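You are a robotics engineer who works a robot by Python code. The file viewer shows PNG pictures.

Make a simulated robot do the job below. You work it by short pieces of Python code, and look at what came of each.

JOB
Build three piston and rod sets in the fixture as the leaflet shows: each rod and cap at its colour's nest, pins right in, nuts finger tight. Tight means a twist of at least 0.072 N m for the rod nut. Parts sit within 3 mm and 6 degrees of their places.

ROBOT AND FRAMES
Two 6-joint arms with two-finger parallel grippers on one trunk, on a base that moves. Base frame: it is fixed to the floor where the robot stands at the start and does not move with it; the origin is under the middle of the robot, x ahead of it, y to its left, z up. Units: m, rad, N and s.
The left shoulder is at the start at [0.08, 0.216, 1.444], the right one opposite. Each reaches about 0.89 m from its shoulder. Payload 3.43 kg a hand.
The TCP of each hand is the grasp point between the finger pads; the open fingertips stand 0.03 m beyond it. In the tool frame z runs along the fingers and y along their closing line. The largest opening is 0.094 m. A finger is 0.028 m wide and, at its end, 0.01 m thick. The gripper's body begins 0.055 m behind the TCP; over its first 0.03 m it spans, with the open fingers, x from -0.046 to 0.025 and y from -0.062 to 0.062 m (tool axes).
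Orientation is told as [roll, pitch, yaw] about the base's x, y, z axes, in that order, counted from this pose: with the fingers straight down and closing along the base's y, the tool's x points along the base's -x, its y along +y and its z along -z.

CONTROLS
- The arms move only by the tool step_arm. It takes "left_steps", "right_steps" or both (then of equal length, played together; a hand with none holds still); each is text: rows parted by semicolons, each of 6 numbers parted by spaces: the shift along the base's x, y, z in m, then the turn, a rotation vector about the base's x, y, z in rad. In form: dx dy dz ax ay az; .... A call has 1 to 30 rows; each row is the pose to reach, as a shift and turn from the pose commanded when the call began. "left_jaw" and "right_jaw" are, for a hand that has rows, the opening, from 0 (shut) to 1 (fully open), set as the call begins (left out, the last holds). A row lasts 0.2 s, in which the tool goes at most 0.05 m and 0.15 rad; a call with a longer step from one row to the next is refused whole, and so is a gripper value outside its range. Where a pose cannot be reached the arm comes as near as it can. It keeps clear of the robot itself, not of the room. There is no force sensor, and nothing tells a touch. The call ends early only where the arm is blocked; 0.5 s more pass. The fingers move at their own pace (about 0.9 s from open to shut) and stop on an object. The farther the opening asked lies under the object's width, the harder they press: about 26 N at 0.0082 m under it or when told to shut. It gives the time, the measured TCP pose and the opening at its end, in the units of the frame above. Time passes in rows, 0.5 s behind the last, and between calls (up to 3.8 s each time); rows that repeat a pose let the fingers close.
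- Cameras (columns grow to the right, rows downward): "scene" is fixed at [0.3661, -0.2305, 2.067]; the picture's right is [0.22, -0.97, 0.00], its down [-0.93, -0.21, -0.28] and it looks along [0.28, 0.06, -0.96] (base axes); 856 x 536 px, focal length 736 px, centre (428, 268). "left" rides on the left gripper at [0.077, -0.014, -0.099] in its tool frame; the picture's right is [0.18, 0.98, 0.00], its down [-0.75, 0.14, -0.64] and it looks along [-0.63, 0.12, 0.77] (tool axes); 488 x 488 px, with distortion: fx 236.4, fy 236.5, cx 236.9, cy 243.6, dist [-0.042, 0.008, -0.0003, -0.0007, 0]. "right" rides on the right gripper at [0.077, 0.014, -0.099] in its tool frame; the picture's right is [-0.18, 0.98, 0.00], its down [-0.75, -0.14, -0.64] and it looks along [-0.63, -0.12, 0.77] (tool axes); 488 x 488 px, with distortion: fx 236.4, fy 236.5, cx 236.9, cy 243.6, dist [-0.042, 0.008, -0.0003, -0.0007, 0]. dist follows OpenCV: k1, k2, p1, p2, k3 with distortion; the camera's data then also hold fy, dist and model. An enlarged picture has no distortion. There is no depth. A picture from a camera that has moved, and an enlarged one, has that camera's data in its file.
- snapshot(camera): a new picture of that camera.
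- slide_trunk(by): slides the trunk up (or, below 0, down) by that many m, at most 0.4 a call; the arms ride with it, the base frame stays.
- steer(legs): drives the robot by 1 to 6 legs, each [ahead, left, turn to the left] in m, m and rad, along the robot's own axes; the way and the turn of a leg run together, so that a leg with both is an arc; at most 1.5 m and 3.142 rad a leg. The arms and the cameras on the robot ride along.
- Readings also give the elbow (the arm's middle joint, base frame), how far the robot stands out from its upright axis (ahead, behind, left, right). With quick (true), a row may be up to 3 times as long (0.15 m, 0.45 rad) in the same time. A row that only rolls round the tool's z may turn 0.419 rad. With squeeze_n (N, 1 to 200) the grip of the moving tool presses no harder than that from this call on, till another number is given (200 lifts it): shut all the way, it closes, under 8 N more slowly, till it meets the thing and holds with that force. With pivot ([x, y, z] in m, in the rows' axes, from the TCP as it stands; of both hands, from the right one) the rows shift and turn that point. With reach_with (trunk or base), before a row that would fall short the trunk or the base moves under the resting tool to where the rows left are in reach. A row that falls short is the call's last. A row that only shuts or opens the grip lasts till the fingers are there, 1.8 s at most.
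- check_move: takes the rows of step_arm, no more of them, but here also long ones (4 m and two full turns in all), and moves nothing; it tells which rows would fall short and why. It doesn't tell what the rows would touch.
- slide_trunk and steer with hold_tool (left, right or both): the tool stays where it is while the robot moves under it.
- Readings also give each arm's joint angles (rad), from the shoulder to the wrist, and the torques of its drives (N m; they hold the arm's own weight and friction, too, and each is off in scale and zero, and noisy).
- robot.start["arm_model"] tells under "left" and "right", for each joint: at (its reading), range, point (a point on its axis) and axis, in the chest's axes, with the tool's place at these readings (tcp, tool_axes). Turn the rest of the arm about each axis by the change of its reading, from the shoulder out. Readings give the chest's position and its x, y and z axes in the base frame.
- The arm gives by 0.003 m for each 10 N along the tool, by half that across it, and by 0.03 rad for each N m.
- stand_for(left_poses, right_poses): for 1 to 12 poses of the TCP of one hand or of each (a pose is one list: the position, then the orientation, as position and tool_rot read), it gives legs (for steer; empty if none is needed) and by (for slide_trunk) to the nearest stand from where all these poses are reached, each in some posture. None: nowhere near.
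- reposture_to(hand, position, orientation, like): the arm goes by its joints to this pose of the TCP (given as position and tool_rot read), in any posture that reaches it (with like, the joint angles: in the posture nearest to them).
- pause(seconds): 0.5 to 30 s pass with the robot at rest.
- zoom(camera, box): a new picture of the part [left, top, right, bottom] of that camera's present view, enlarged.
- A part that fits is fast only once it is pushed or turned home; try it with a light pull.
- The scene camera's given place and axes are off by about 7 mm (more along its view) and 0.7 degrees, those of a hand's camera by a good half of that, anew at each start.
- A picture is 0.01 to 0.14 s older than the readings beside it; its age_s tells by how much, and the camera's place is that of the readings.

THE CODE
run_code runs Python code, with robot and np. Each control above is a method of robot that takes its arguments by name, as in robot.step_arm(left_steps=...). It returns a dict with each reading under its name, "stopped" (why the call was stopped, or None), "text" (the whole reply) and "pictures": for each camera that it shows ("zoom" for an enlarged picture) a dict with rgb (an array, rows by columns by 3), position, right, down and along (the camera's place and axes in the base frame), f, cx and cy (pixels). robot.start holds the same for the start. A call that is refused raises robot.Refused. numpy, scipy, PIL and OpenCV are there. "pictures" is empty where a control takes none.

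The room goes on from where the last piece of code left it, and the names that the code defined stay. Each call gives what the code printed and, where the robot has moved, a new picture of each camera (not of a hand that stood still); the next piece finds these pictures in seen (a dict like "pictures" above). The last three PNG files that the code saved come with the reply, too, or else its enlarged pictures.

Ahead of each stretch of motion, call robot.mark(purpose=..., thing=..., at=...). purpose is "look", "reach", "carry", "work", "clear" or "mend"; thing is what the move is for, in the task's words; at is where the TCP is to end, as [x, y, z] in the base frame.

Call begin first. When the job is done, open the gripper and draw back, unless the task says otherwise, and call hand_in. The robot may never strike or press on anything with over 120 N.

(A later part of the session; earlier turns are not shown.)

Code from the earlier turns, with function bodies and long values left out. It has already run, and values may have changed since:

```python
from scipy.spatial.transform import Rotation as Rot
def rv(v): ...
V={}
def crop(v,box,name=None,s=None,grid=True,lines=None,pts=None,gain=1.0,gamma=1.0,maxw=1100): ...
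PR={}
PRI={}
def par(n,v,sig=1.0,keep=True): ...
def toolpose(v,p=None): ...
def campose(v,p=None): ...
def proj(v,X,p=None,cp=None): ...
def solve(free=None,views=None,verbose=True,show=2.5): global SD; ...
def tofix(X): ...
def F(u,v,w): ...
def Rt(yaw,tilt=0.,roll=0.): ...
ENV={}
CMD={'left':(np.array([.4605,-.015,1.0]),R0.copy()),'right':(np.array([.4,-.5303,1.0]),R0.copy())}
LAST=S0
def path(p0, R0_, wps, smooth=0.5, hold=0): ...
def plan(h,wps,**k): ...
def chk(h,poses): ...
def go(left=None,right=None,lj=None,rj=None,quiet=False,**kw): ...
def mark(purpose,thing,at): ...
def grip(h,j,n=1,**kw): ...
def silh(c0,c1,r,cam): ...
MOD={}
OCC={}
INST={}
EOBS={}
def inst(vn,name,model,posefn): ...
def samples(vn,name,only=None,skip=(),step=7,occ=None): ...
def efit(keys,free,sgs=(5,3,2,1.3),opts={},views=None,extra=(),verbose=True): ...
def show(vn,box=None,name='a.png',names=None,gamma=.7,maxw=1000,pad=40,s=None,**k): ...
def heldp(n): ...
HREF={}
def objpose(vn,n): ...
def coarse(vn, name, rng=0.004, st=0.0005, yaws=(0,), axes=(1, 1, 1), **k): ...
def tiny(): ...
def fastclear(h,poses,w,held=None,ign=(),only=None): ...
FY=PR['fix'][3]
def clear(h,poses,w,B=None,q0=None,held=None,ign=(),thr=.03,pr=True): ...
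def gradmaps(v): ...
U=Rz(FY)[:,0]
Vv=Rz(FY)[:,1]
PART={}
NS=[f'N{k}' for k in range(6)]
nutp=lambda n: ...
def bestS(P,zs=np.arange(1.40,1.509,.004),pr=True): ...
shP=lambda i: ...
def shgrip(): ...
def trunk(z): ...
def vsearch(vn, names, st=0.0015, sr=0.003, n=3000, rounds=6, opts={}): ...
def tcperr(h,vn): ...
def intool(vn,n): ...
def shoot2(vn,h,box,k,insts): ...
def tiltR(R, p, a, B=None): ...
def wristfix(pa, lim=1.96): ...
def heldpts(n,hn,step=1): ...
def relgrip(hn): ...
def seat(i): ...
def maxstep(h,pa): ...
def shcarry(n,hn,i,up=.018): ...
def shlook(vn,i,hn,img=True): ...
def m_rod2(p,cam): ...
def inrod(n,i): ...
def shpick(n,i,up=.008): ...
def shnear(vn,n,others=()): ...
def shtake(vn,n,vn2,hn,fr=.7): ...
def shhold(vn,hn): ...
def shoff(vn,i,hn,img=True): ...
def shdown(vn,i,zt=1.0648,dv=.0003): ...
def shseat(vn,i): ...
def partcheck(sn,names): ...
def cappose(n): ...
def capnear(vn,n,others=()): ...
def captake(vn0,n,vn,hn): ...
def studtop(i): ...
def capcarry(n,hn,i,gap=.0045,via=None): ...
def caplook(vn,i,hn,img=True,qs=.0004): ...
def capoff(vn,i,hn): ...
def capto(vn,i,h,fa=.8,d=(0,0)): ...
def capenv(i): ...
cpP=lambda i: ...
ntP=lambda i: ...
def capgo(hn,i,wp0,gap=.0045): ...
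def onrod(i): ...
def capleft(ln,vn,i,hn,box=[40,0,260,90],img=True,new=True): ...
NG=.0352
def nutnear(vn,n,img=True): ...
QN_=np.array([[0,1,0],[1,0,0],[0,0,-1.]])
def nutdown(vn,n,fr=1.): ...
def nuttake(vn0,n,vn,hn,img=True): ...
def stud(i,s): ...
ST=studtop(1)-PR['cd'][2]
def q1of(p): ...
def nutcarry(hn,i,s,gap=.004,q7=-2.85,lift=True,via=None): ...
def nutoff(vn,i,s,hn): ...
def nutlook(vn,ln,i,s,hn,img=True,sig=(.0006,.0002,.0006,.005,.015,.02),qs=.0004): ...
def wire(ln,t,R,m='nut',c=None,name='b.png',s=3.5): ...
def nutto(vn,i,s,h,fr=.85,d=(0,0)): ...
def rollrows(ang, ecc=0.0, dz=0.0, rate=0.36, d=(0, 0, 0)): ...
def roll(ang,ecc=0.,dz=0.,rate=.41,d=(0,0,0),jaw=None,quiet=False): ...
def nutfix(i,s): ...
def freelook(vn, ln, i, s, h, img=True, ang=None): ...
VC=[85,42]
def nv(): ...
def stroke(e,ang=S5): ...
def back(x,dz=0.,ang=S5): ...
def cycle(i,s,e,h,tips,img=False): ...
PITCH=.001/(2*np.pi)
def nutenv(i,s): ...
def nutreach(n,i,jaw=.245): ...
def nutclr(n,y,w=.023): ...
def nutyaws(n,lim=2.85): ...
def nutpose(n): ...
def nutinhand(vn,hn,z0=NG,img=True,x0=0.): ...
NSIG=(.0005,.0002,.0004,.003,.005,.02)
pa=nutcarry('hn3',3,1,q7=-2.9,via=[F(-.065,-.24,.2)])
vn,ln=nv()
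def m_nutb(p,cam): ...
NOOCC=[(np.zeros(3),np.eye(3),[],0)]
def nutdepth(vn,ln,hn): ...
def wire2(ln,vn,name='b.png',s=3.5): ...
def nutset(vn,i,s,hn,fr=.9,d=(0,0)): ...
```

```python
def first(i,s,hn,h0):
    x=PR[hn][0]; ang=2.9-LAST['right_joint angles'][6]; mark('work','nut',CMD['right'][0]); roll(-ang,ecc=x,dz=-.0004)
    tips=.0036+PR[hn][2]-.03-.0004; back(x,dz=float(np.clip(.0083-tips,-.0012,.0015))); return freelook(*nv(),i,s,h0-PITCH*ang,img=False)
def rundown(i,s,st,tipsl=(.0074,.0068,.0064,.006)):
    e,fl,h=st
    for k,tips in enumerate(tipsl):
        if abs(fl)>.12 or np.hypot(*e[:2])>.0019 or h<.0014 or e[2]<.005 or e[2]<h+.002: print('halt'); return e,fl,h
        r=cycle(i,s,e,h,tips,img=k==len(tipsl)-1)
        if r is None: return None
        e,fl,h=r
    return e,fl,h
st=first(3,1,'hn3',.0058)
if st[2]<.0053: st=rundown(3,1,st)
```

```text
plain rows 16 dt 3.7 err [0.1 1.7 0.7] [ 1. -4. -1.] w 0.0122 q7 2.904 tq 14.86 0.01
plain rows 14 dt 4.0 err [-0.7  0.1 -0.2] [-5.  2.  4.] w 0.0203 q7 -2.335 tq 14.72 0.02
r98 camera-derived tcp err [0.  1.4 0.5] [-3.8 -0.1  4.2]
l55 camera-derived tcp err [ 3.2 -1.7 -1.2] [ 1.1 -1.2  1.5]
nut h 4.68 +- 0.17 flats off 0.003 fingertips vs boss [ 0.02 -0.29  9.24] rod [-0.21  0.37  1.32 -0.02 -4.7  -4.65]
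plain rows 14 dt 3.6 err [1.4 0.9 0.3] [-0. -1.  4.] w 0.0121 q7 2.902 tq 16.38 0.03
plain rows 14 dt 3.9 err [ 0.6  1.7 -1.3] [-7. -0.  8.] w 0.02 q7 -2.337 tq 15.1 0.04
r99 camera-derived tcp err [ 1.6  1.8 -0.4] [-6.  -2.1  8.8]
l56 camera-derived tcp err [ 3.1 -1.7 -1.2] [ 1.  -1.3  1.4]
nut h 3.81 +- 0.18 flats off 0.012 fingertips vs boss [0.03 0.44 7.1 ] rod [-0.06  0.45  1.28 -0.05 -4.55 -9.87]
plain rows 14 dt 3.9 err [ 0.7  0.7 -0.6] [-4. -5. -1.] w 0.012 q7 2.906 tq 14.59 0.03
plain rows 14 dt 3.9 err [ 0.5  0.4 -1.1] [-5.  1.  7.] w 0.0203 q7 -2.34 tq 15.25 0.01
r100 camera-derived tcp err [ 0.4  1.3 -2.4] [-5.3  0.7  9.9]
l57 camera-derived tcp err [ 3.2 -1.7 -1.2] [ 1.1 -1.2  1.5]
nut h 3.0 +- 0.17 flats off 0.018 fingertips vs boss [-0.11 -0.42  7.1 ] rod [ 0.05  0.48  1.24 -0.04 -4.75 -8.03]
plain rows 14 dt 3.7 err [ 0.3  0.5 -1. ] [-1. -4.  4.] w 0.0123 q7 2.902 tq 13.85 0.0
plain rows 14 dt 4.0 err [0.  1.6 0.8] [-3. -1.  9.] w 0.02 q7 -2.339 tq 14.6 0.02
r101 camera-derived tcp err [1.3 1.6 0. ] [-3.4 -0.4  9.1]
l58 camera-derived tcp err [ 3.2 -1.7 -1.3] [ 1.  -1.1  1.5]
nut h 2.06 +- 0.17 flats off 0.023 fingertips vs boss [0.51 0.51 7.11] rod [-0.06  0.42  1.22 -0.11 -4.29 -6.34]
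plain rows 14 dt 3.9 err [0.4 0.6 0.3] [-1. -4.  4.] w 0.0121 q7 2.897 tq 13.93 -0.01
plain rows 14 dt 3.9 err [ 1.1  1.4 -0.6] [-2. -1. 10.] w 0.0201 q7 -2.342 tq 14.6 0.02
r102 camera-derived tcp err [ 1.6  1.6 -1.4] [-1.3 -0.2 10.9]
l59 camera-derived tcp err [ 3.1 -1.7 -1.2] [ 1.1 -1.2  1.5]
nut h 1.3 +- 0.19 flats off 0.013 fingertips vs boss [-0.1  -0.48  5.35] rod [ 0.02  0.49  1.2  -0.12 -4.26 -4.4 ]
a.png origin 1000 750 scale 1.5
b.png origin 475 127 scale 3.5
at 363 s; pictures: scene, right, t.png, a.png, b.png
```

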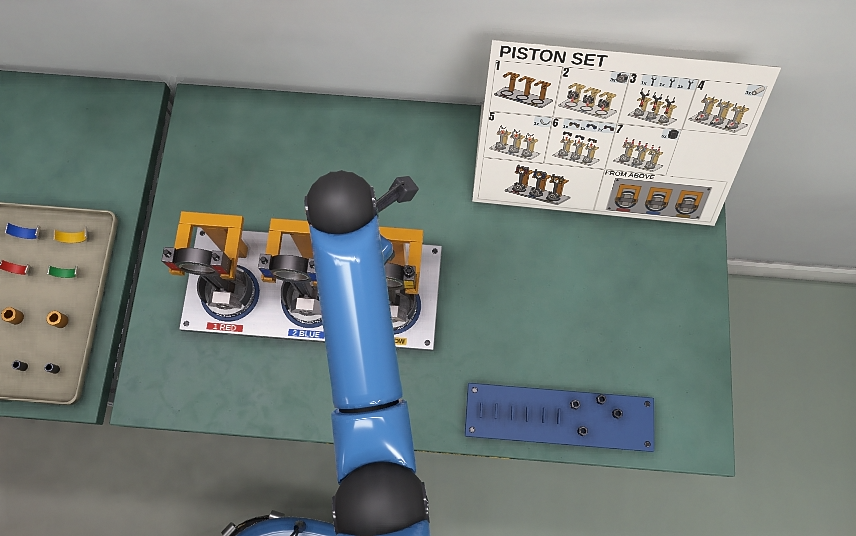

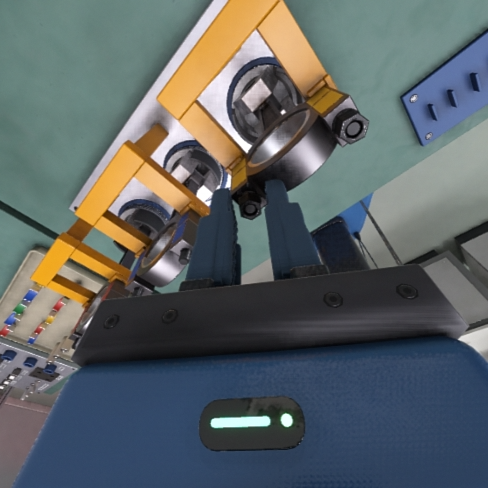

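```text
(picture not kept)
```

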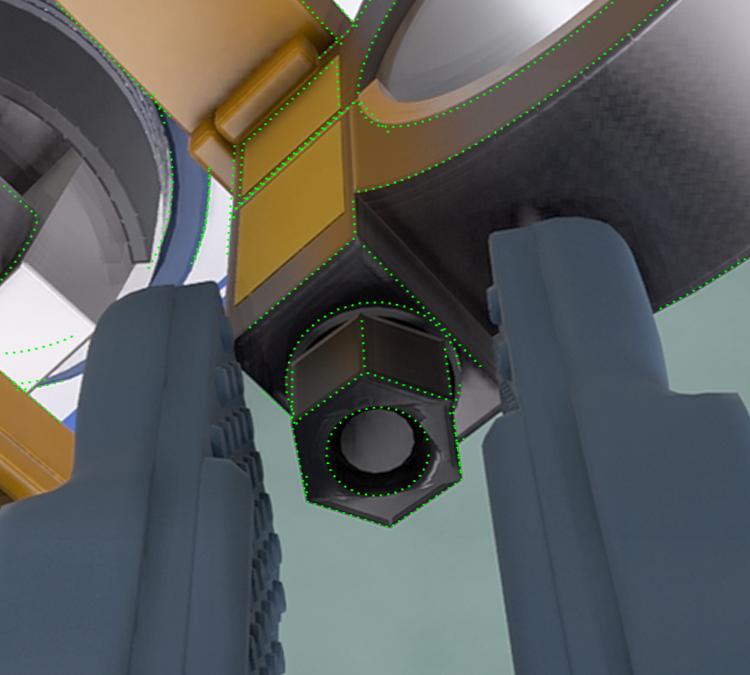

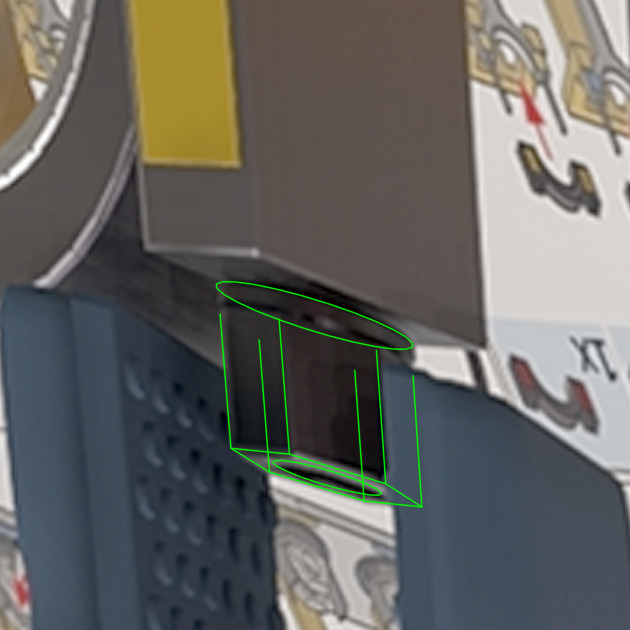

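```python
e,fl,h=st; mark('work','nut finger tight',CMD['right'][0]); x=stroke(e,4.4)
def heldang(i,s,h,img=False):
    vn,ln=nv(); best=None; n=f'nf{i}{s}'; Q=CMD['right'][1]; a0=np.arctan2(Q[1,1],Q[0,1])-FY-PR[f'Q{i}'][5]
    freelook(vn,None,i,s,h,img=False); P0=PR[n].copy()
    for da in np.arange(-.1,.96,.04):
        PR[n]=P0.copy(); PR[n][3]=a0+da; b=coarse(vn,n,rng=.0004,st=.0002,axes=(1,1,0),skip=('base','hole'))
        if best is None or b[0]>best[0]: best=(b[0],da)
    PR[n]=P0.copy(); PR[n][3]=a0+best[1]; PRI[n]=(PR[n].copy(),PRI[n][1]); efit([(vn,n)],[n],sgs=(2,1.3),verbose=False); lag=PR[n][3]-a0; print('nut lags the hand by',round(lag,3),'h',round(PR[n][2]*1000,2))
    if img: show(vn,[1000,750,1500,1200],'a.png',s=1.4)
    return lag
lag=heldang(3,1,.0007,img=True)
```

```text
plain rows 12 dt 3.5 err [ 0.3 -1.2  0.7] [ 3. -2. -4.] w 0.0122 q7 2.07 tq 14.44 0.02
r103 camera-derived tcp err [1.3 2.  0.3] [ 0.5 -5.4 -1.5]
nut h 0.89 +- 0.3 flats off 0.002 fingertips vs boss [-0.12 -0.47  5.18] rod [-0.08  0.65  1.26 -0.07 -4.27 -5.81]
nut lags the hand by -0.002 h 0.93
a.png origin 1000 750 scale 1.4
at 366 s; pictures: scene, right, t.png, a.png
```

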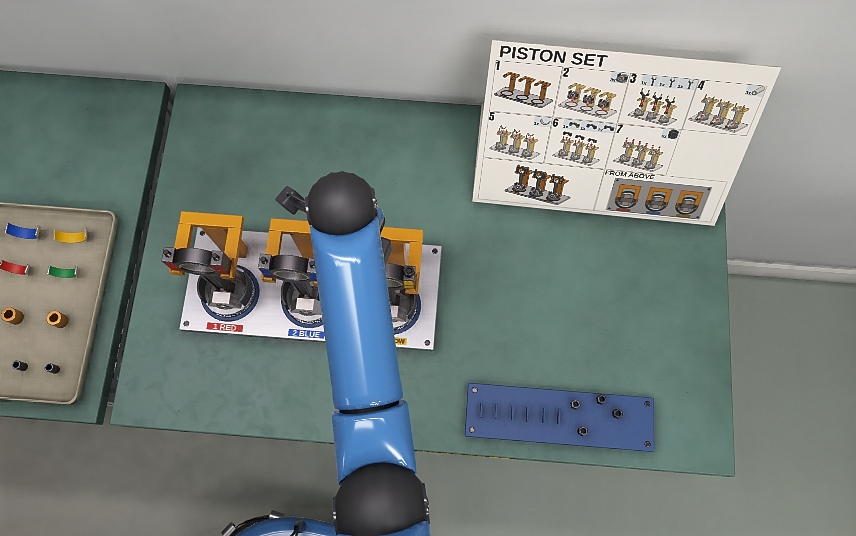

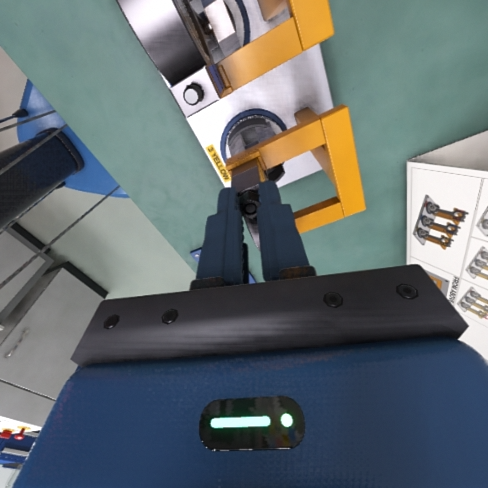

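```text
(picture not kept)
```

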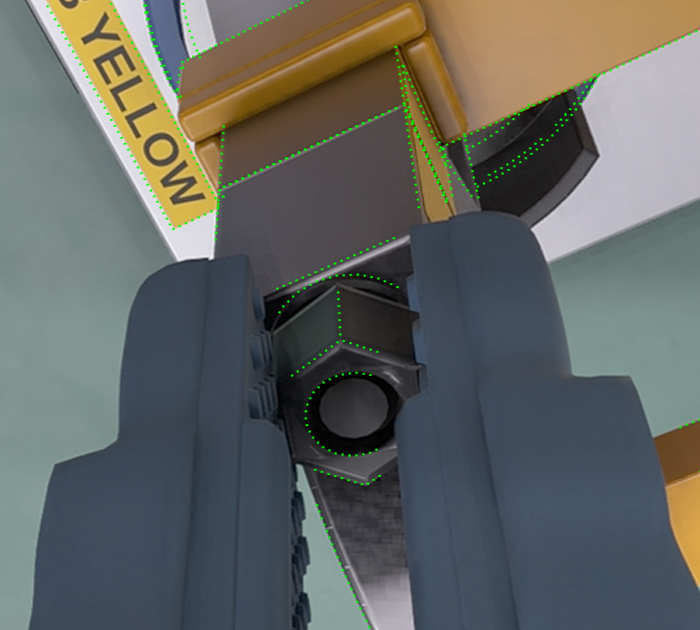

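```python
roll(-.89,ecc=x,dz=-.0001,rate=.25); lag=heldang(3,1,.0007,img=True)
```

```text
plain rows 5 dt 1.3 err [ 0.6 -0.7  0.7] [-3. -7.  8.] w 0.0123 q7 2.95 tq 14.98 0.22
r104 camera-derived tcp err [ 0.4  1.  -0.1] [-3.2 -4.8 10.1]
nut h 0.81 +- 0.29 flats off -0.048 fingertips vs boss [-0.1  -0.16  5.13] rod [ -0.12   0.59   1.16   0.04  -3.94 -13.05]
nut lags the hand by 0.115 h 0.83
a.png origin 1000 750 scale 1.4
at 368 s; pictures: scene, right, t.png, a.png
```

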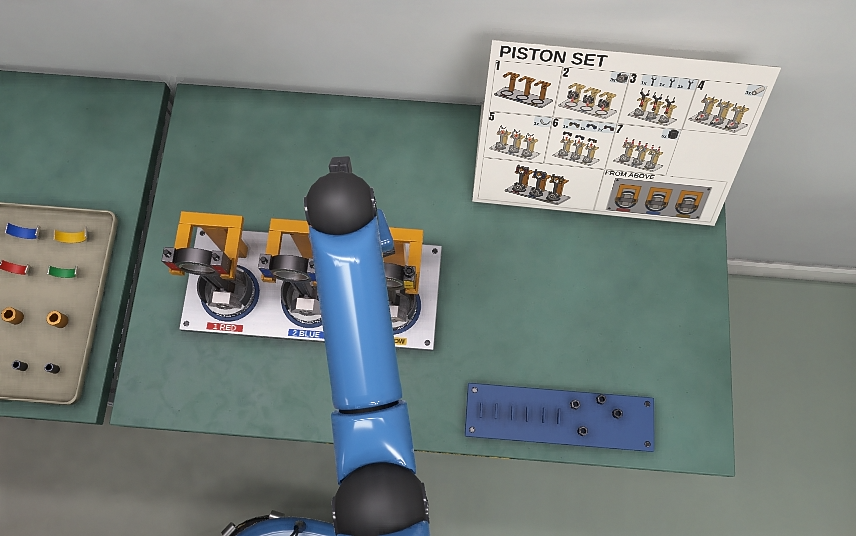

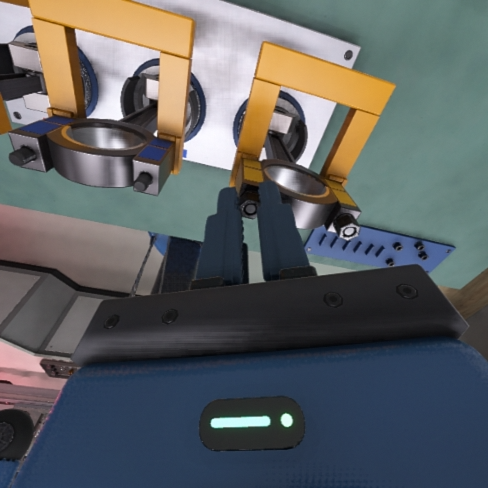

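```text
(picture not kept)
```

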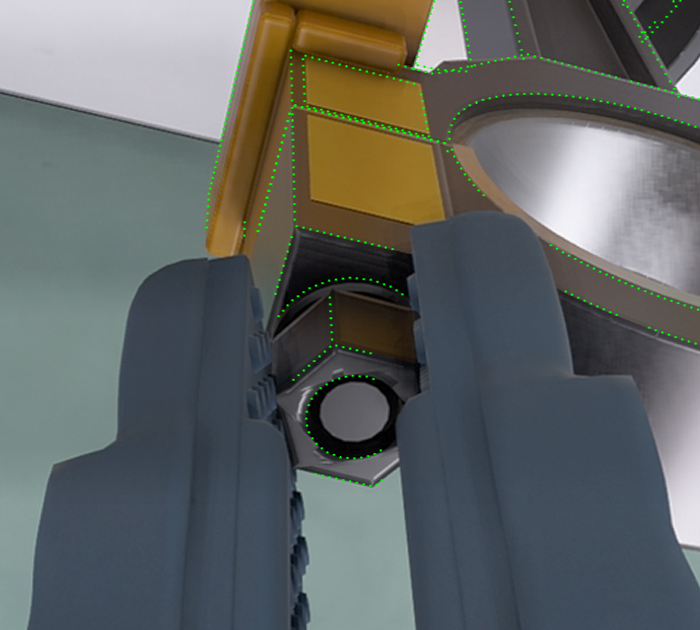

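```python
def yawnow():
    p0,Q=CMD['right']; y0=np.arctan2(-Q[1,0],-Q[0,0]); return y0+2*np.pi*np.round((-LAST['right_joint angles'][6]-q1of(p0)-y0)/(2*np.pi))
def flow(wp,y1,k0=1,k1=2,smooth=.4,mx=.138):
    # positions by waypoints (p,v); the yaw runs evenly between row k0 and k1 rows before the end
    p0,Q=CMD['right']; y0=yawnow(); need=int(np.ceil(abs(y1-y0)/mx+1))+k0+k1; sc=1.
    while True:
        P=path(p0,np.eye(3),[(p,np.eye(3),v*sc) for p,v in wp],smooth=smooth)
        if len(P)>=need: break
        sc*=.97
    n=len(P); w=np.zeros(n); w[k0:n-k1]=1; w[k0]=w[n-k1-1]=.5; f=np.cumsum(w)/w.sum(); E=Q@Rt(y0,0).T
    pa=[(p,rv((1-x)*Rot.from_matrix(E).as_rotvec())@Rt(y0+x*(y1-y0),0)) for (p,_),x in zip(P,f)]
    pa,env=wristfix(pa); print('rows',n,'turn',round(y1-y0,2),'lean',env.max().round(2),maxstep('right',pa)); return pa
def nutreach(n,yg):
    pg=nutp(n)(PR,None)[0]+[0,0,NG]; print(n,'clear',round(nutclr(n,yg)*1000,1)); p0,Q=CMD['right']; v=tofix(p0)[1]
    wp=[(p0+[0,0,.017],.07),(p0+[0,0,.02]-.04*U-.025*Vv,.17),(F(-.075,min(v-.1,-.24),.2),.22),(pg+[0,.012,.06],.22),(pg+[0,0,.025],.16),(pg+[0,0,.008],.07)]
    if v>-.12: wp.insert(2,(F(-.075,v-.08,.25),.22))
    pa=flow(wp,yg); clear('right',pa[2:],.023,thr=.015); chk('right',pa+[(pg,pa[-1][1])]); return pa,pg
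nutenv(3,1); mark('clear','nut on the yellow rod',CMD['right'][0]); grip('right',.245)
for n in NS:
    if n in ENV: print(n,[(round(y,2),round(nutclr(n,y)*1000,1)) for y in nutyaws(n)])
CMD['right']=(CMD['right'][0]+[.0005,.001,-.0005],CMD['right'][1])
pa,pg=nutreach('N0',nutyaws('N0')[2]); tiny()
```

```text
right t 368.3 stop None pos [0.635, -0.0709, 1.1143] err mm [ 1.3  1.1 -1.4] rot mrad [-3. -4.  4.] w 0.0234 chest [-0.0017, -0.0707, 1.5053]
N0 [(np.float64(2.5), np.float64(9.5)), (np.float64(1.45), np.float64(9.2)), (np.float64(0.4), np.float64(13.7))]
N1 [(np.float64(2.25), np.float64(12.2)), (np.float64(1.2), np.float64(11.0)), (np.float64(0.15), np.float64(19.1))]
N2 [(np.float64(2.46), np.float64(3.4)), (np.float64(1.42), np.float64(9.2)), (np.float64(0.37), np.float64(3.9))]
N4 [(np.float64(2.28), np.float64(1.8)), (np.float64(1.23), np.float64(11.7)), (np.float64(0.18), np.float64(0.5))]
N0 clear 13.7
rows 26 turn 2.99 lean 0.15 (np.float64(0.025), 0.142)
right ik err 0.0 q end [ 0.29  0.41  1.05  0.   -1.46 -0.69] max dq 0.18 lim margin [1.5  1.4  0.92 2.86 0.05 0.25]
   finger-N0 2@23, finger-cr2-1 6@23, finger-NF31 7@0, finger-Q3t1 9@0, finger-N2 11@23, finger-K3 13@0, finger-tray 14@23
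every row is in reach
at 368 s; pictures: scene, right, t.png
```

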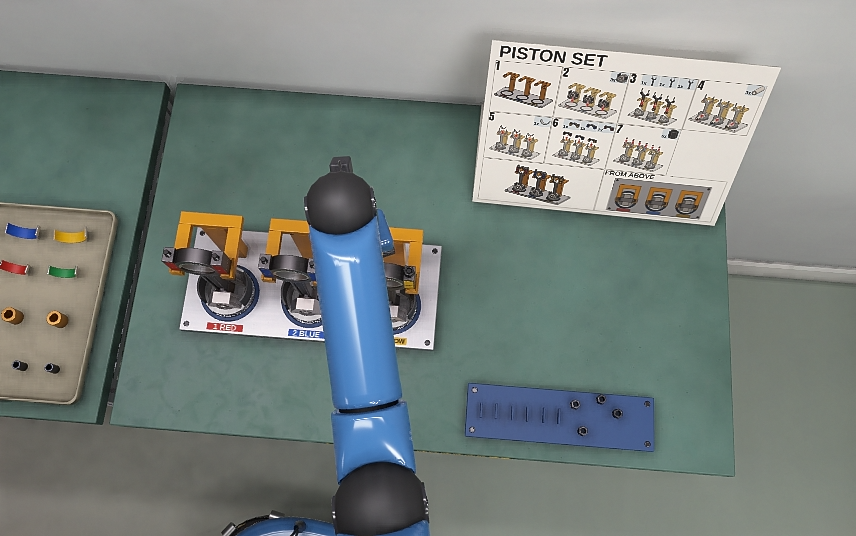

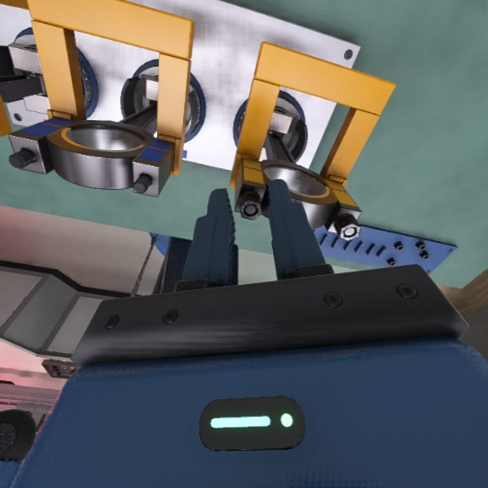

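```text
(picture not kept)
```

```python
cr=[k for k in ENV if k.startswith('cr')]
for n in NS:
    if n in ENV:
        p=nutp(n)(PR,None)[0]+[0,0,NG-.001]; print(n,[(round(float(y),2),round(float(nutclr(n,y))*1000,1),round(float(fastclear('right',[(p,Rt(y,0))],.023,only=cr))*1000,1)) for y in nutyaws(n)])
print(ENV['cr2-1']); tiny()
```

```text
N0 [(2.5, 9.5, 9.4), (1.45, 9.2, 5.2), (0.4, 13.7, 3.8)]
N1 [(2.25, 12.2, 14.0), (1.2, 11.0, 22.3), (0.15, 19.1, 15.0)]
N2 [(2.46, 3.4, 48.3), (1.42, 9.2, 46.0), (0.37, 3.9, 46.5)]
N4 [(2.28, 1.8, 68.9), (1.23, 11.7, 69.1), (0.18, 0.5, 68.1)]
(array([ 0.5228, -0.4053,  0.8729]), array([[ 0.99  , -0.1409,  0.    ],
       [ 0.1409,  0.99  ,  0.    ],
       [ 0.    ,  0.    ,  1.    ]]), array([0.012 , 0.0015, 0.0047]))
at 368 s; pictures: t.png
```

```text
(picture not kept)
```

```python
mark('reach','nut',pg); go(right=pa); nutnear(nv()[0],'N0')
```

```text
right t 373.8 stop None pos [0.5463, -0.429, 0.9132] err mm [-0.5 -1.4  0.9] rot mrad [2. 3. 4.] w 0.0234 chest [-0.0019, -0.071, 1.5054]
r105 camera-derived tcp err [-0.8  0.4  0.4] [1.4 3.1 3.8]
('r105', 'N0') 120 med 0.5; ('r105', 'N1') 147 med 0.77; ('r105', 'N2') 101 med 0.5; ('r105', 'N4') 130 med 0.52; 
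true tcp err [-0.9  0.8  1.6] [1.3 3.1 1.9]
2.02 nut in tool [-0.54 -1.18 44.82] flat angle 0.031
a.png origin 700 500 scale 0.85
at 374 s; pictures: scene, right, a.png
```

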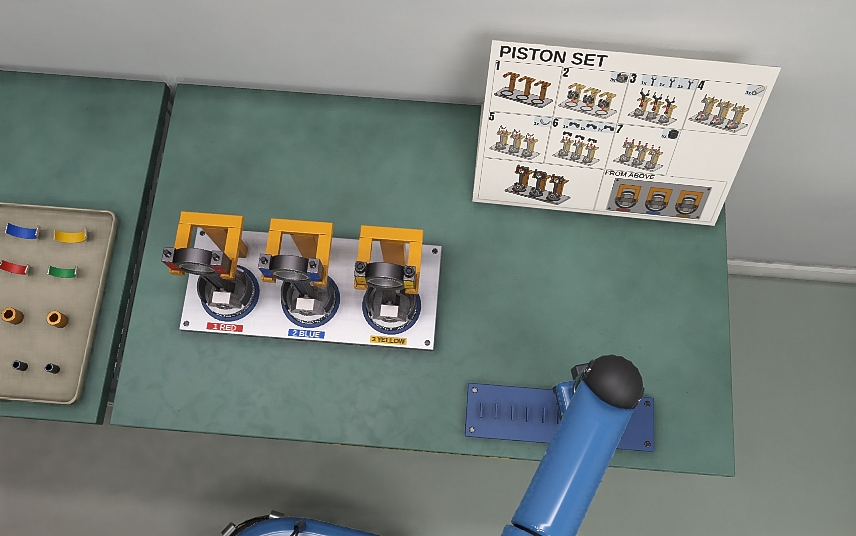

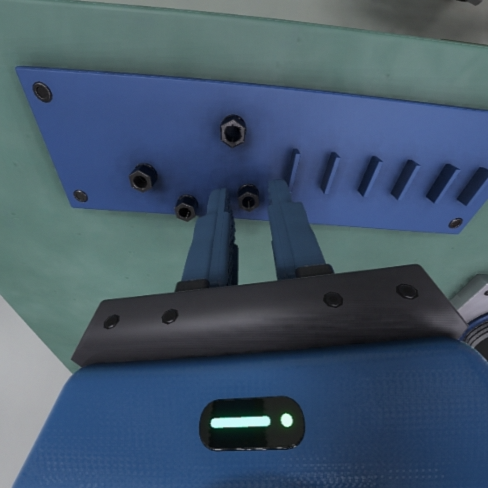

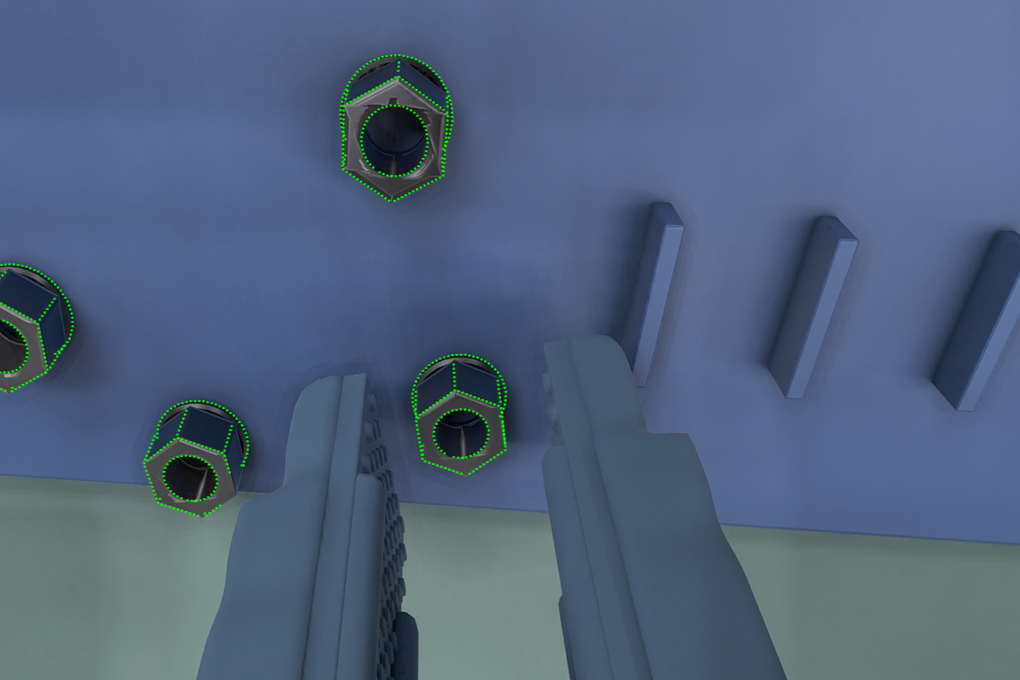

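```python
def nuttake(vn0,n,vn,hn,img=True):
    grip('right',0); ENV.pop(n); ns=[m for m in NS if m in ENV]; shoot2(vn,'right',[20,0,470,285],6,{k:PART[k] for k in ns}); z0=NG
    if ns:
        PR['v_'+vn]=PR['v_'+vn0].copy(); vsearch(vn,ns,st=.0015,sr=.001); PRI['v_'+vn]=(PR['v_'+vn0].copy(),np.array([.0015]*3+[.0015]*3)); efit([(vn,k) for k in ns],['v_'+vn],sgs=(2.5,1.8,1.3),verbose=False)
        z0=toolpose(vn)[0][2]-PR['tray'][2]-PR['nz'][0]; print('z0',round(z0*1000,2),(SD['v_'+vn][:3]*1000).round(2))
    nutinhand(vn,hn,z0,img)
def nutcarry(hn,i,s,gap=.004,q7=-2.95,lift=True,via=None):
    p0,Q=CMD['right']; c=stud(i,s); yw=-q7-q1of(c); ph=c+[0,0,ST+gap]-Rt(yw,0)@PR[hn][:3]
    wp=([(p0+[0,0,.035],.11)] if lift else [])+[(x,.22) for x in (via if via is not None else [F(-.07,-.22,.2)])]+[(ph-.04*U-.035*Vv+[0,0,.007],.2),(ph+[0,0,.008],.12),(ph,.05)]
    pa=flow(wp,yw,k0=1 if lift else 0,k1=1,smooth=.45); clear('right',pa,.0127,held=heldpts('nut',hn),thr=.018); chk('right',pa); return pa
vn=f'r{VC[0]}'; nutdown(vn,'N0',fr=.9); nuttake(vn,'N0',nv()[0],'hn0')
pa=nutcarry('hn0',2,-1)
```

```text
right t 374.7 stop None pos [0.546, -0.4275, 0.903] err mm [-1.6  0.8  0.4] rot mrad [3. 6. 2.] w 0.0234 chest [-0.0017, -0.0709, 1.5054]
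right t 375.4 stop None pos [0.5474, -0.4291, 0.9038] err mm [-0.2 -0.8  1.2] rot mrad [1. 5. 2.] w 0.0124 chest [-0.0018, -0.0709, 1.5054]
r106 camera-derived tcp err [-0.4  2.8  0.7] [4.  2.6 1.4]
z0 35.62 [0.05 0.04 0.12]
hold [ 0.75 -0.16 35.52 -0.45 -0.45 -5.38] [ 0.29  0.08  0.45  2.96  3.94 14.42]
a.png origin 1300 950 scale 1.5
rows 25 turn 3.02 lean 0.05 (np.float64(0.029), 0.138)
right ik err 0.0 q end [-0.47  0.85  0.96  0.   -1.82 -2.95] max dq 0.13 lim margin [1.4  1.31 0.93 2.86 0.05 0.05]
   held-tray 2@0, held-Q2t-1 4@24, finger-tray 8@0, finger-Q2t-1 9@24, held-table 10@0, finger-cr2-1 10@0, held-K2 10@24, finger-N2 15@0, finger-table 15@0, finger-K2 16@24, finger-NF31 18@17
every row is in reach
at 375 s; pictures: scene, right, a.png
```

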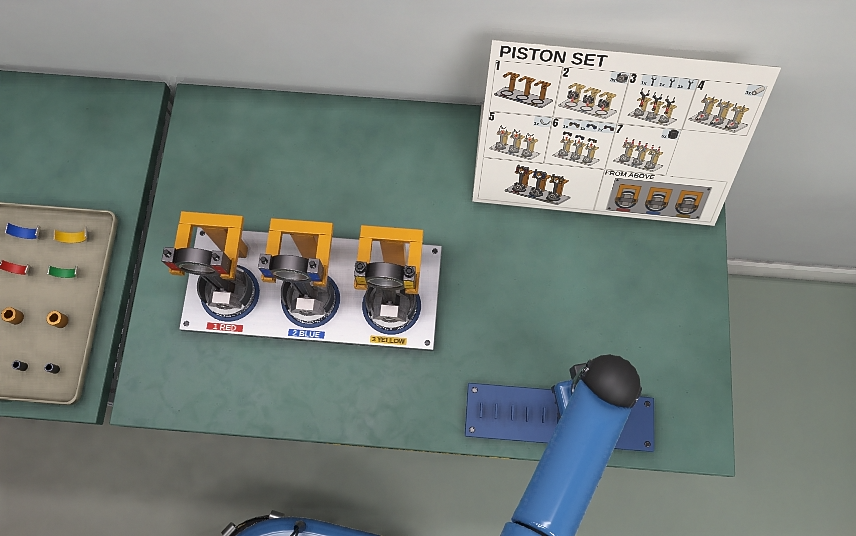

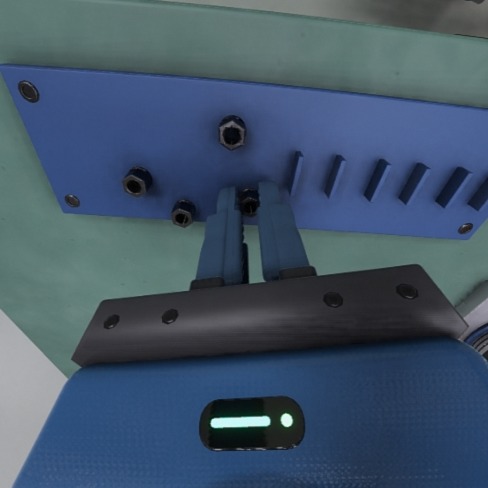

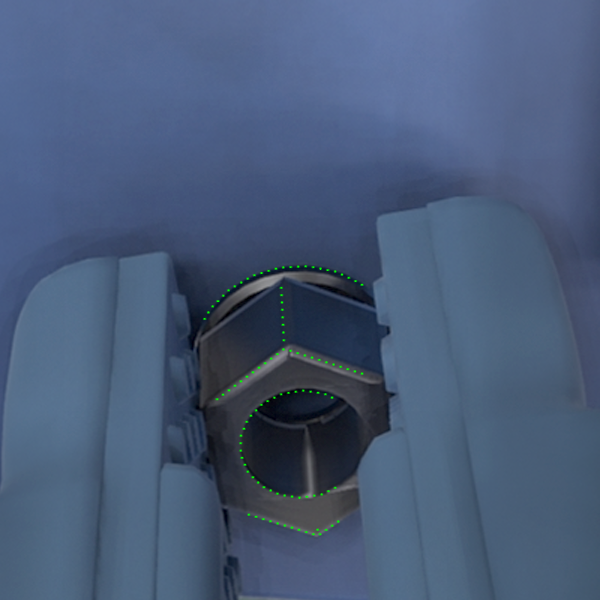

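```python
mark('carry','nut to the blue rod',pa[-1][0]); go(right=pa)
def nuthover(i,s,hn):
    vn,ln=nv(); nutlook(vn,ln,i,s,hn,img=False,sig=NSIG); nutdepth(vn,ln,hn); d=nutoff(vn,i,s,hn); wire2(ln,vn,s=4); return vn
vn=nuthover(2,-1,'hn0')
```

```text
right t 380.7 stop None pos [0.6226, -0.0093, 1.1316] err mm [-1.  -2.3 -0.1] rot mrad [-1. -2.  2.] w 0.0124 chest [-0.0018, -0.0708, 1.5054]
r107 camera-derived tcp err [0.3 0.  0.3] [ 0.2 -2.8  0.9]
l64 camera-derived tcp err [ 3.1 -1.8 -1.2] [ 1.1 -1.2  1.5]
('r107', 'Q2') 353 med 0.84; ('r107', 'K2') 334 med 0.88; ('r107', 'fix') 1970 med 0.45; ('r107', 'held') 64 med 0.61; ('l64', 'Q2') 159 med 0.67; ('l64', 'K1') 365 med 0.51; ('l64', 'K2') 306 med 0.42; 
true tcp err [-0.4 -1.2  0.3] [ 1.  -3.6 -1.3]
nut vs seat [-0.25 -0.86 15.37] axis [-2.  0.] tcp axis vs stud [-1.11 -1.16 20.87] rod [-0.   -0.65  1.7  -0.17 -1.42 -8.06] hold [ 0.87 -0.17 35.51 -0.51 -1.28 -8.44]
depth shift -0.8 score 33.6
nut vs seat [ 0.28 -0.8  16.17] axis [-2.  0.] tcp axis vs stud [-1.11 -1.16 20.87] rod [-0.   -0.65  1.7  -0.17 -1.42 -8.06] hold [ 1.41 -0.16 34.7  -0.35 -1.91 -6.93]
b.png origin 621 199 scale 4
at 381 s; pictures: scene, right, t.png, b.png
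```

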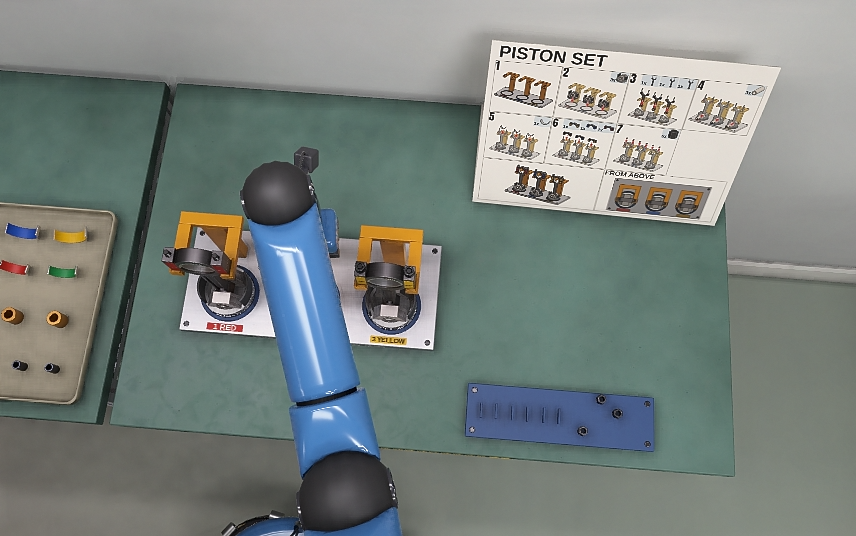

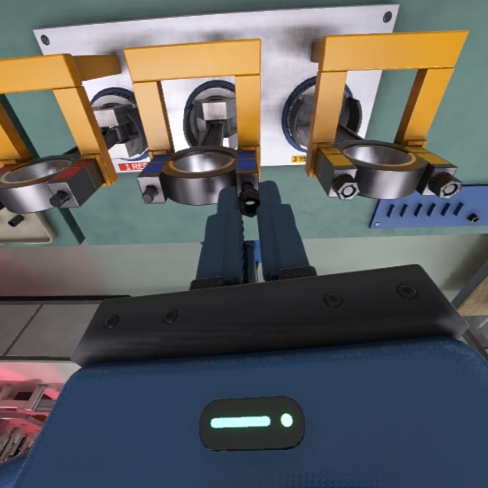

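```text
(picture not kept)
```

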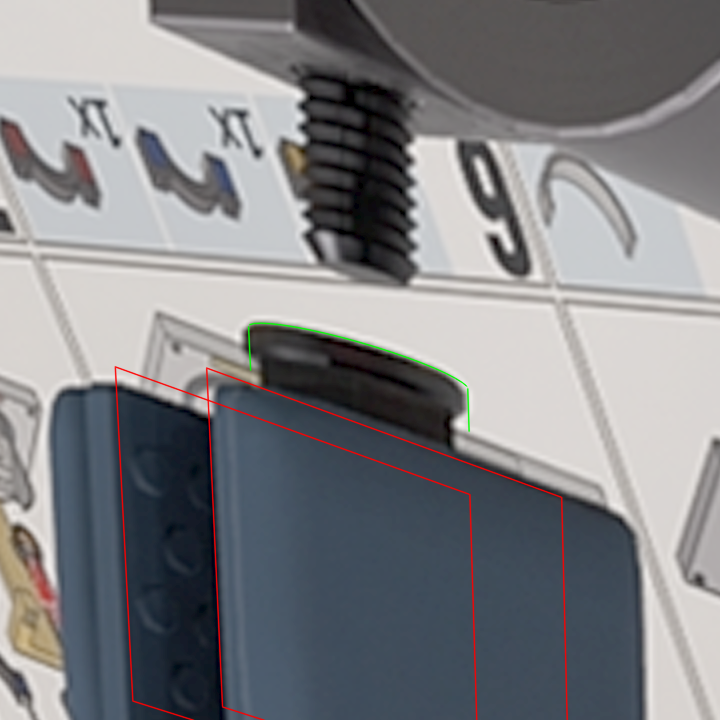

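```python
d=nutset(vn,2,-1,'hn0')
```

```text
move [ -0.25   0.72 -12.57]
right t 382.2 stop None pos [0.6223, -0.006, 1.1209] err mm [-1.   0.4  1.8] rot mrad [-1. -4.  0.] w 0.0124 chest [-0.0032, -0.0716, 1.507]
r108 camera-derived tcp err [ 0.6 -0.1  1.4] [-0.6 -4.3  0. ]

Python died in this piece (out of memory, or a crash in a library). The names are as they were before it; the robot is as its last call left it.
at 382 s; pictures: scene, right, 2757_zoom.png, 2758_zoom.png, 2759_zoom.png
```

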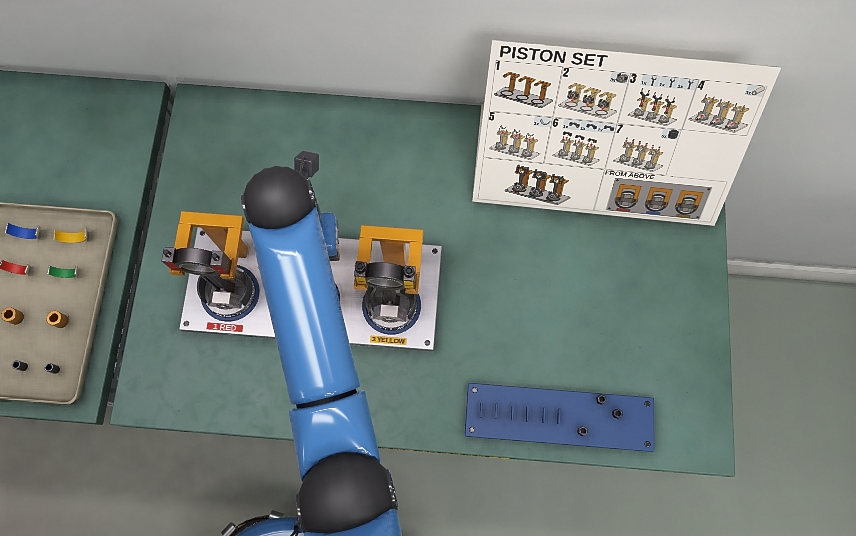

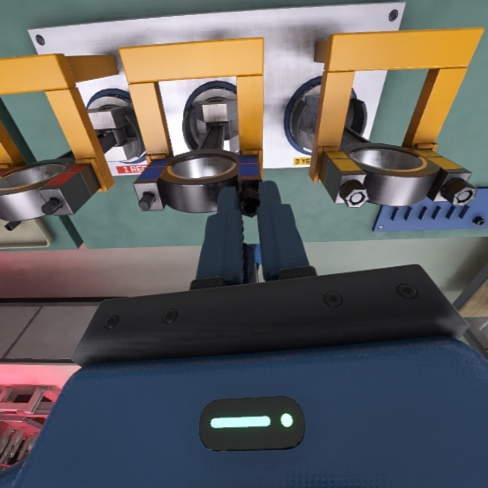

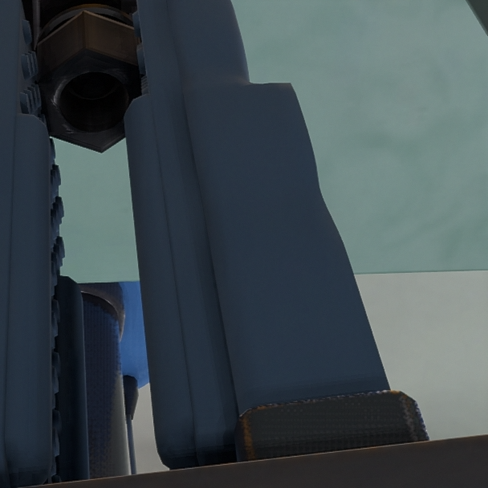

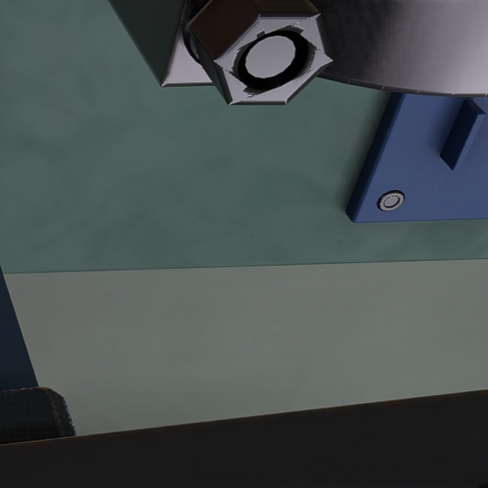

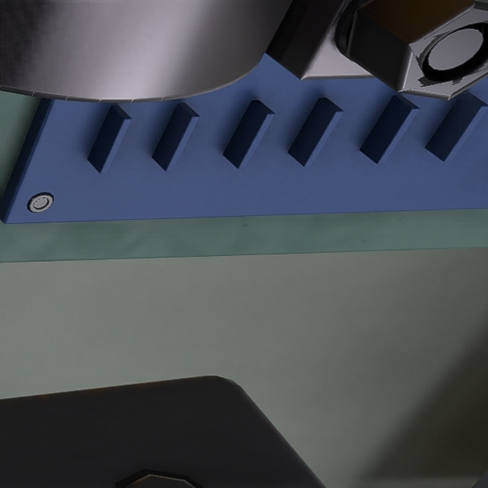

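```python
import gc
def freemem(keep=()):
    recent=list(V)[-3:]; n=0
    for k,v in V.items():
        if k in recent or k in keep: continue
        for f in list(v):
            if isinstance(v[f],np.ndarray) and v[f].nbytes>200000: n+=v[f].nbytes; del v[f]
    for k in [k for k in EOBS if 'rgb' not in V[k[0]]]: del EOBS[k]
    gc.collect(); return n/1e6
print(freemem(keep=(vn,)),'MB freed',vn,VC)
g=nutto(vn,2,-1,.0036,fr=.9); CMD['right']=g
r=robot.check_move(right_steps='0 0 0 0 0 0'); print(r['text'][:600]); print([k for k in r])
tiny()
```

```text
7093.78784 MB freed r107 [107, 64]
move [ -0.25   0.72 -12.57]
every row is in reach
['stopped', 'text', 'every row is in reach', 'pictures']
at 382 s; pictures: scene, t.png
```

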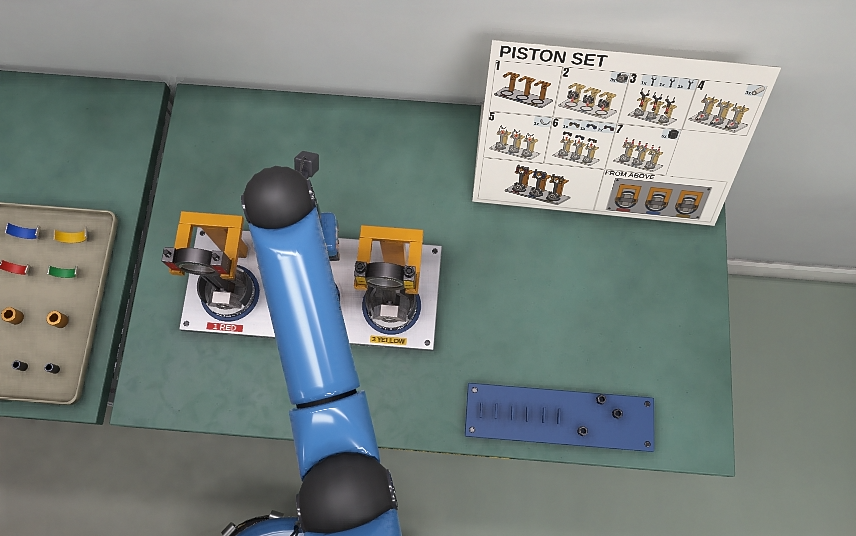

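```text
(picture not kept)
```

```python
def nv():
    freemem(); VC[0]+=1; VC[1]+=1; return f'r{VC[0]}',f'l{VC[1]}'
vn,ln=nv(); d=nutlook(vn,ln,2,-1,'hn0',img=False,sig=(.0003,.0001,.00015,.003,.005,.02)); wire2(ln,vn); print(LAST['right_joint angles'])
```

```text
r108 camera-derived tcp err [ 0.6 -0.1  1.4] [-0.6 -4.3  0. ]
l65 camera-derived tcp err [ 2.6 -1.9 -1. ] [ 1.3 -1.7  1.4]
('r108', 'Q2') 363 med 0.71; ('r108', 'K2') 326 med 0.59; ('r108', 'fix') 1989 med 0.43; ('r108', 'held') 61 med 0.35; ('l65', 'Q2') 139 med 0.66; ('l65', 'K1') 364 med 0.49; ('l65', 'K2') 299 med 0.51; 
true tcp err [-0.7 -0.6  2.2] [ 0.9 -5.6 -3.3]
nut vs seat [0.01 0.55 5.47] axis [-3.  0.] tcp axis vs stud [-1.33  0.25 10.16] rod [ -0.04  -0.72   1.77  -0.22  -3.   -11.64] hold [ 1.35 -0.12 34.7  -0.   -2.23 -8.43]
b.png origin 622 153 scale 3.5
[-0.475, 0.845, 0.0, 0.983, 0.0, -1.824, -2.95]
at 382 s; pictures: t.png, b.png
```

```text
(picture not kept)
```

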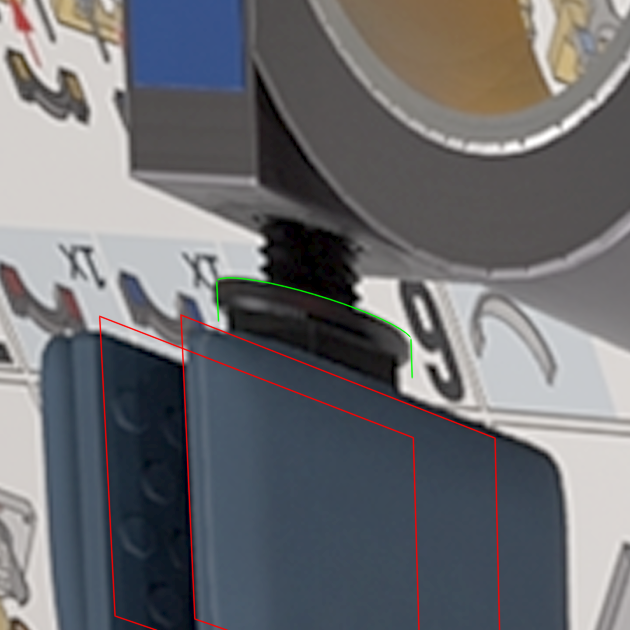

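```python
st=first(2,-1,'hn0',.0058)
if st[2]<.0053: st=rundown(2,-1,st,tipsl=(.0074,.0068,.0064,.0063))
```

```text
plain rows 16 dt 5.0 err [-0.7  0.1  1.6] [ 1. -3. -2.] w 0.0121 q7 2.902 tq 13.96 0.0
plain rows 14 dt 3.8 err [-0.4 -1.1  0.9] [-7.  0.  4.] w 0.0202 q7 -2.337 tq 15.21 0.03
r109 camera-derived tcp err [-0.1 -0.4 -0.7] [-9.2  0.9  3.2]
l66 camera-derived tcp err [ 3.2 -1.7 -1.2] [ 1.1 -1.2  1.5]
nut h 4.74 +- 0.17 flats off 0.013 fingertips vs boss [ 0.46 -0.59  8.13] rod [ -0.02  -0.58   1.64  -0.2   -3.38 -10.94]
plain rows 14 dt 3.9 err [ 0.8  0.4 -0.1] [-1. -5.  5.] w 0.0124 q7 2.901 tq 17.11 0.01
plain rows 14 dt 4.3 err [-0.2  0.2 -1.5] [-8. -2.  5.] w 0.0202 q7 -2.335 tq 15.68 0.06
r110 camera-derived tcp err [ 0.2  0.1 -1.3] [-6.7 -0.6  4.9]
l67 camera-derived tcp err [ 3.1 -1.8 -1.2] [ 1.1 -1.4  1.5]
nut h 3.9 +- 0.17 flats off 0.006 fingertips vs boss [-0.62  0.34  7.18] rod [-0.01 -0.56  1.57 -0.21 -3.89 -8.41]
plain rows 14 dt 4.0 err [-0.2  0.4 -0.8] [ 3. -9. -0.] w 0.0122 q7 2.902 tq 13.79 0.04
plain rows 14 dt 3.7 err [1.2 0.5 0.7] [-3.  0.  8.] w 0.0201 q7 -2.34 tq 15.05 0.05
r111 camera-derived tcp err [0.1 1.1 0.5] [-3.1  1.2  8.2]
l68 camera-derived tcp err [ 3.1 -1.7 -1.2] [ 1.1 -1.2  1.5]
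nut h 3.06 +- 0.17 flats off 0.012 fingertips vs boss [0.43 0.37 7.13] rod [ 0.01 -0.61  1.52 -0.22 -4.19 -7.46]
plain rows 14 dt 4.3 err [-1.4  0.5 -0.3] [-2. -7. -1.] w 0.012 q7 2.904 tq 17.82 -0.02
plain rows 14 dt 3.9 err [-0.9 -0.5  1.8] [-3. -2.  5.] w 0.02 q7 -2.339 tq 15.34 0.03
r112 camera-derived tcp err [-2.8  0.1  2. ] [-2.  -1.8  7.5]
l69 camera-derived tcp err [ 3.  -1.8 -1.1] [ 1.1 -1.4  1.4]
nut h 2.19 +- 0.17 flats off 0.012 fingertips vs boss [-1.09 -0.27  8.21] rod [ -0.16  -0.64   1.51  -0.19  -4.49 -12.2 ]
plain rows 14 dt 4.0 err [-0.8  0.   2.6] [-3. -3.  4.] w 0.0121 q7 2.897 tq 15.56 -0.02
plain rows 14 dt 3.9 err [-0.5  0.3  2.5] [-4. -4.  2.] w 0.0202 q7 -2.335 tq 15.6 0.05
r113 camera-derived tcp err [-0.9  1.   0.8] [-5.5 -4.1  2.5]
l70 camera-derived tcp err [ 3.1 -1.8 -1.2] [ 1.1 -1.3  1.4]
nut h 1.43 +- 0.16 flats off 0.0 fingertips vs boss [ 0.53 -0.03  6.37] rod [-0.26 -0.77  1.51 -0.2  -5.1  -7.85]
a.png origin 1000 750 scale 1.5
b.png origin 619 136 scale 3.5
at 421 s; pictures: scene, right, t.png, a.png, b.png
```

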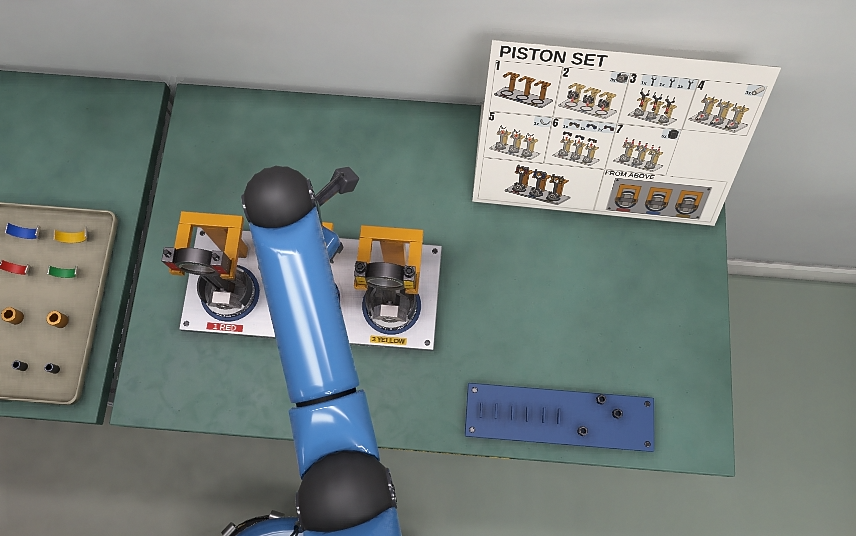

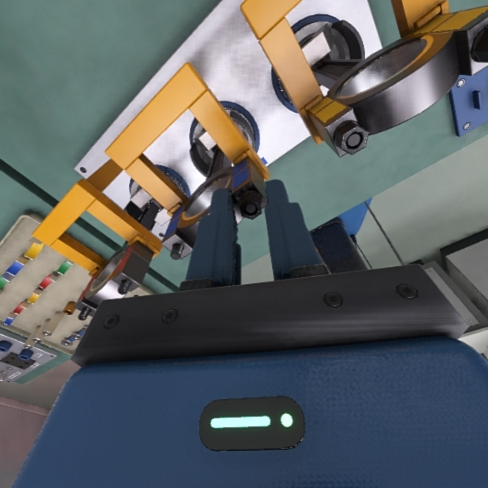

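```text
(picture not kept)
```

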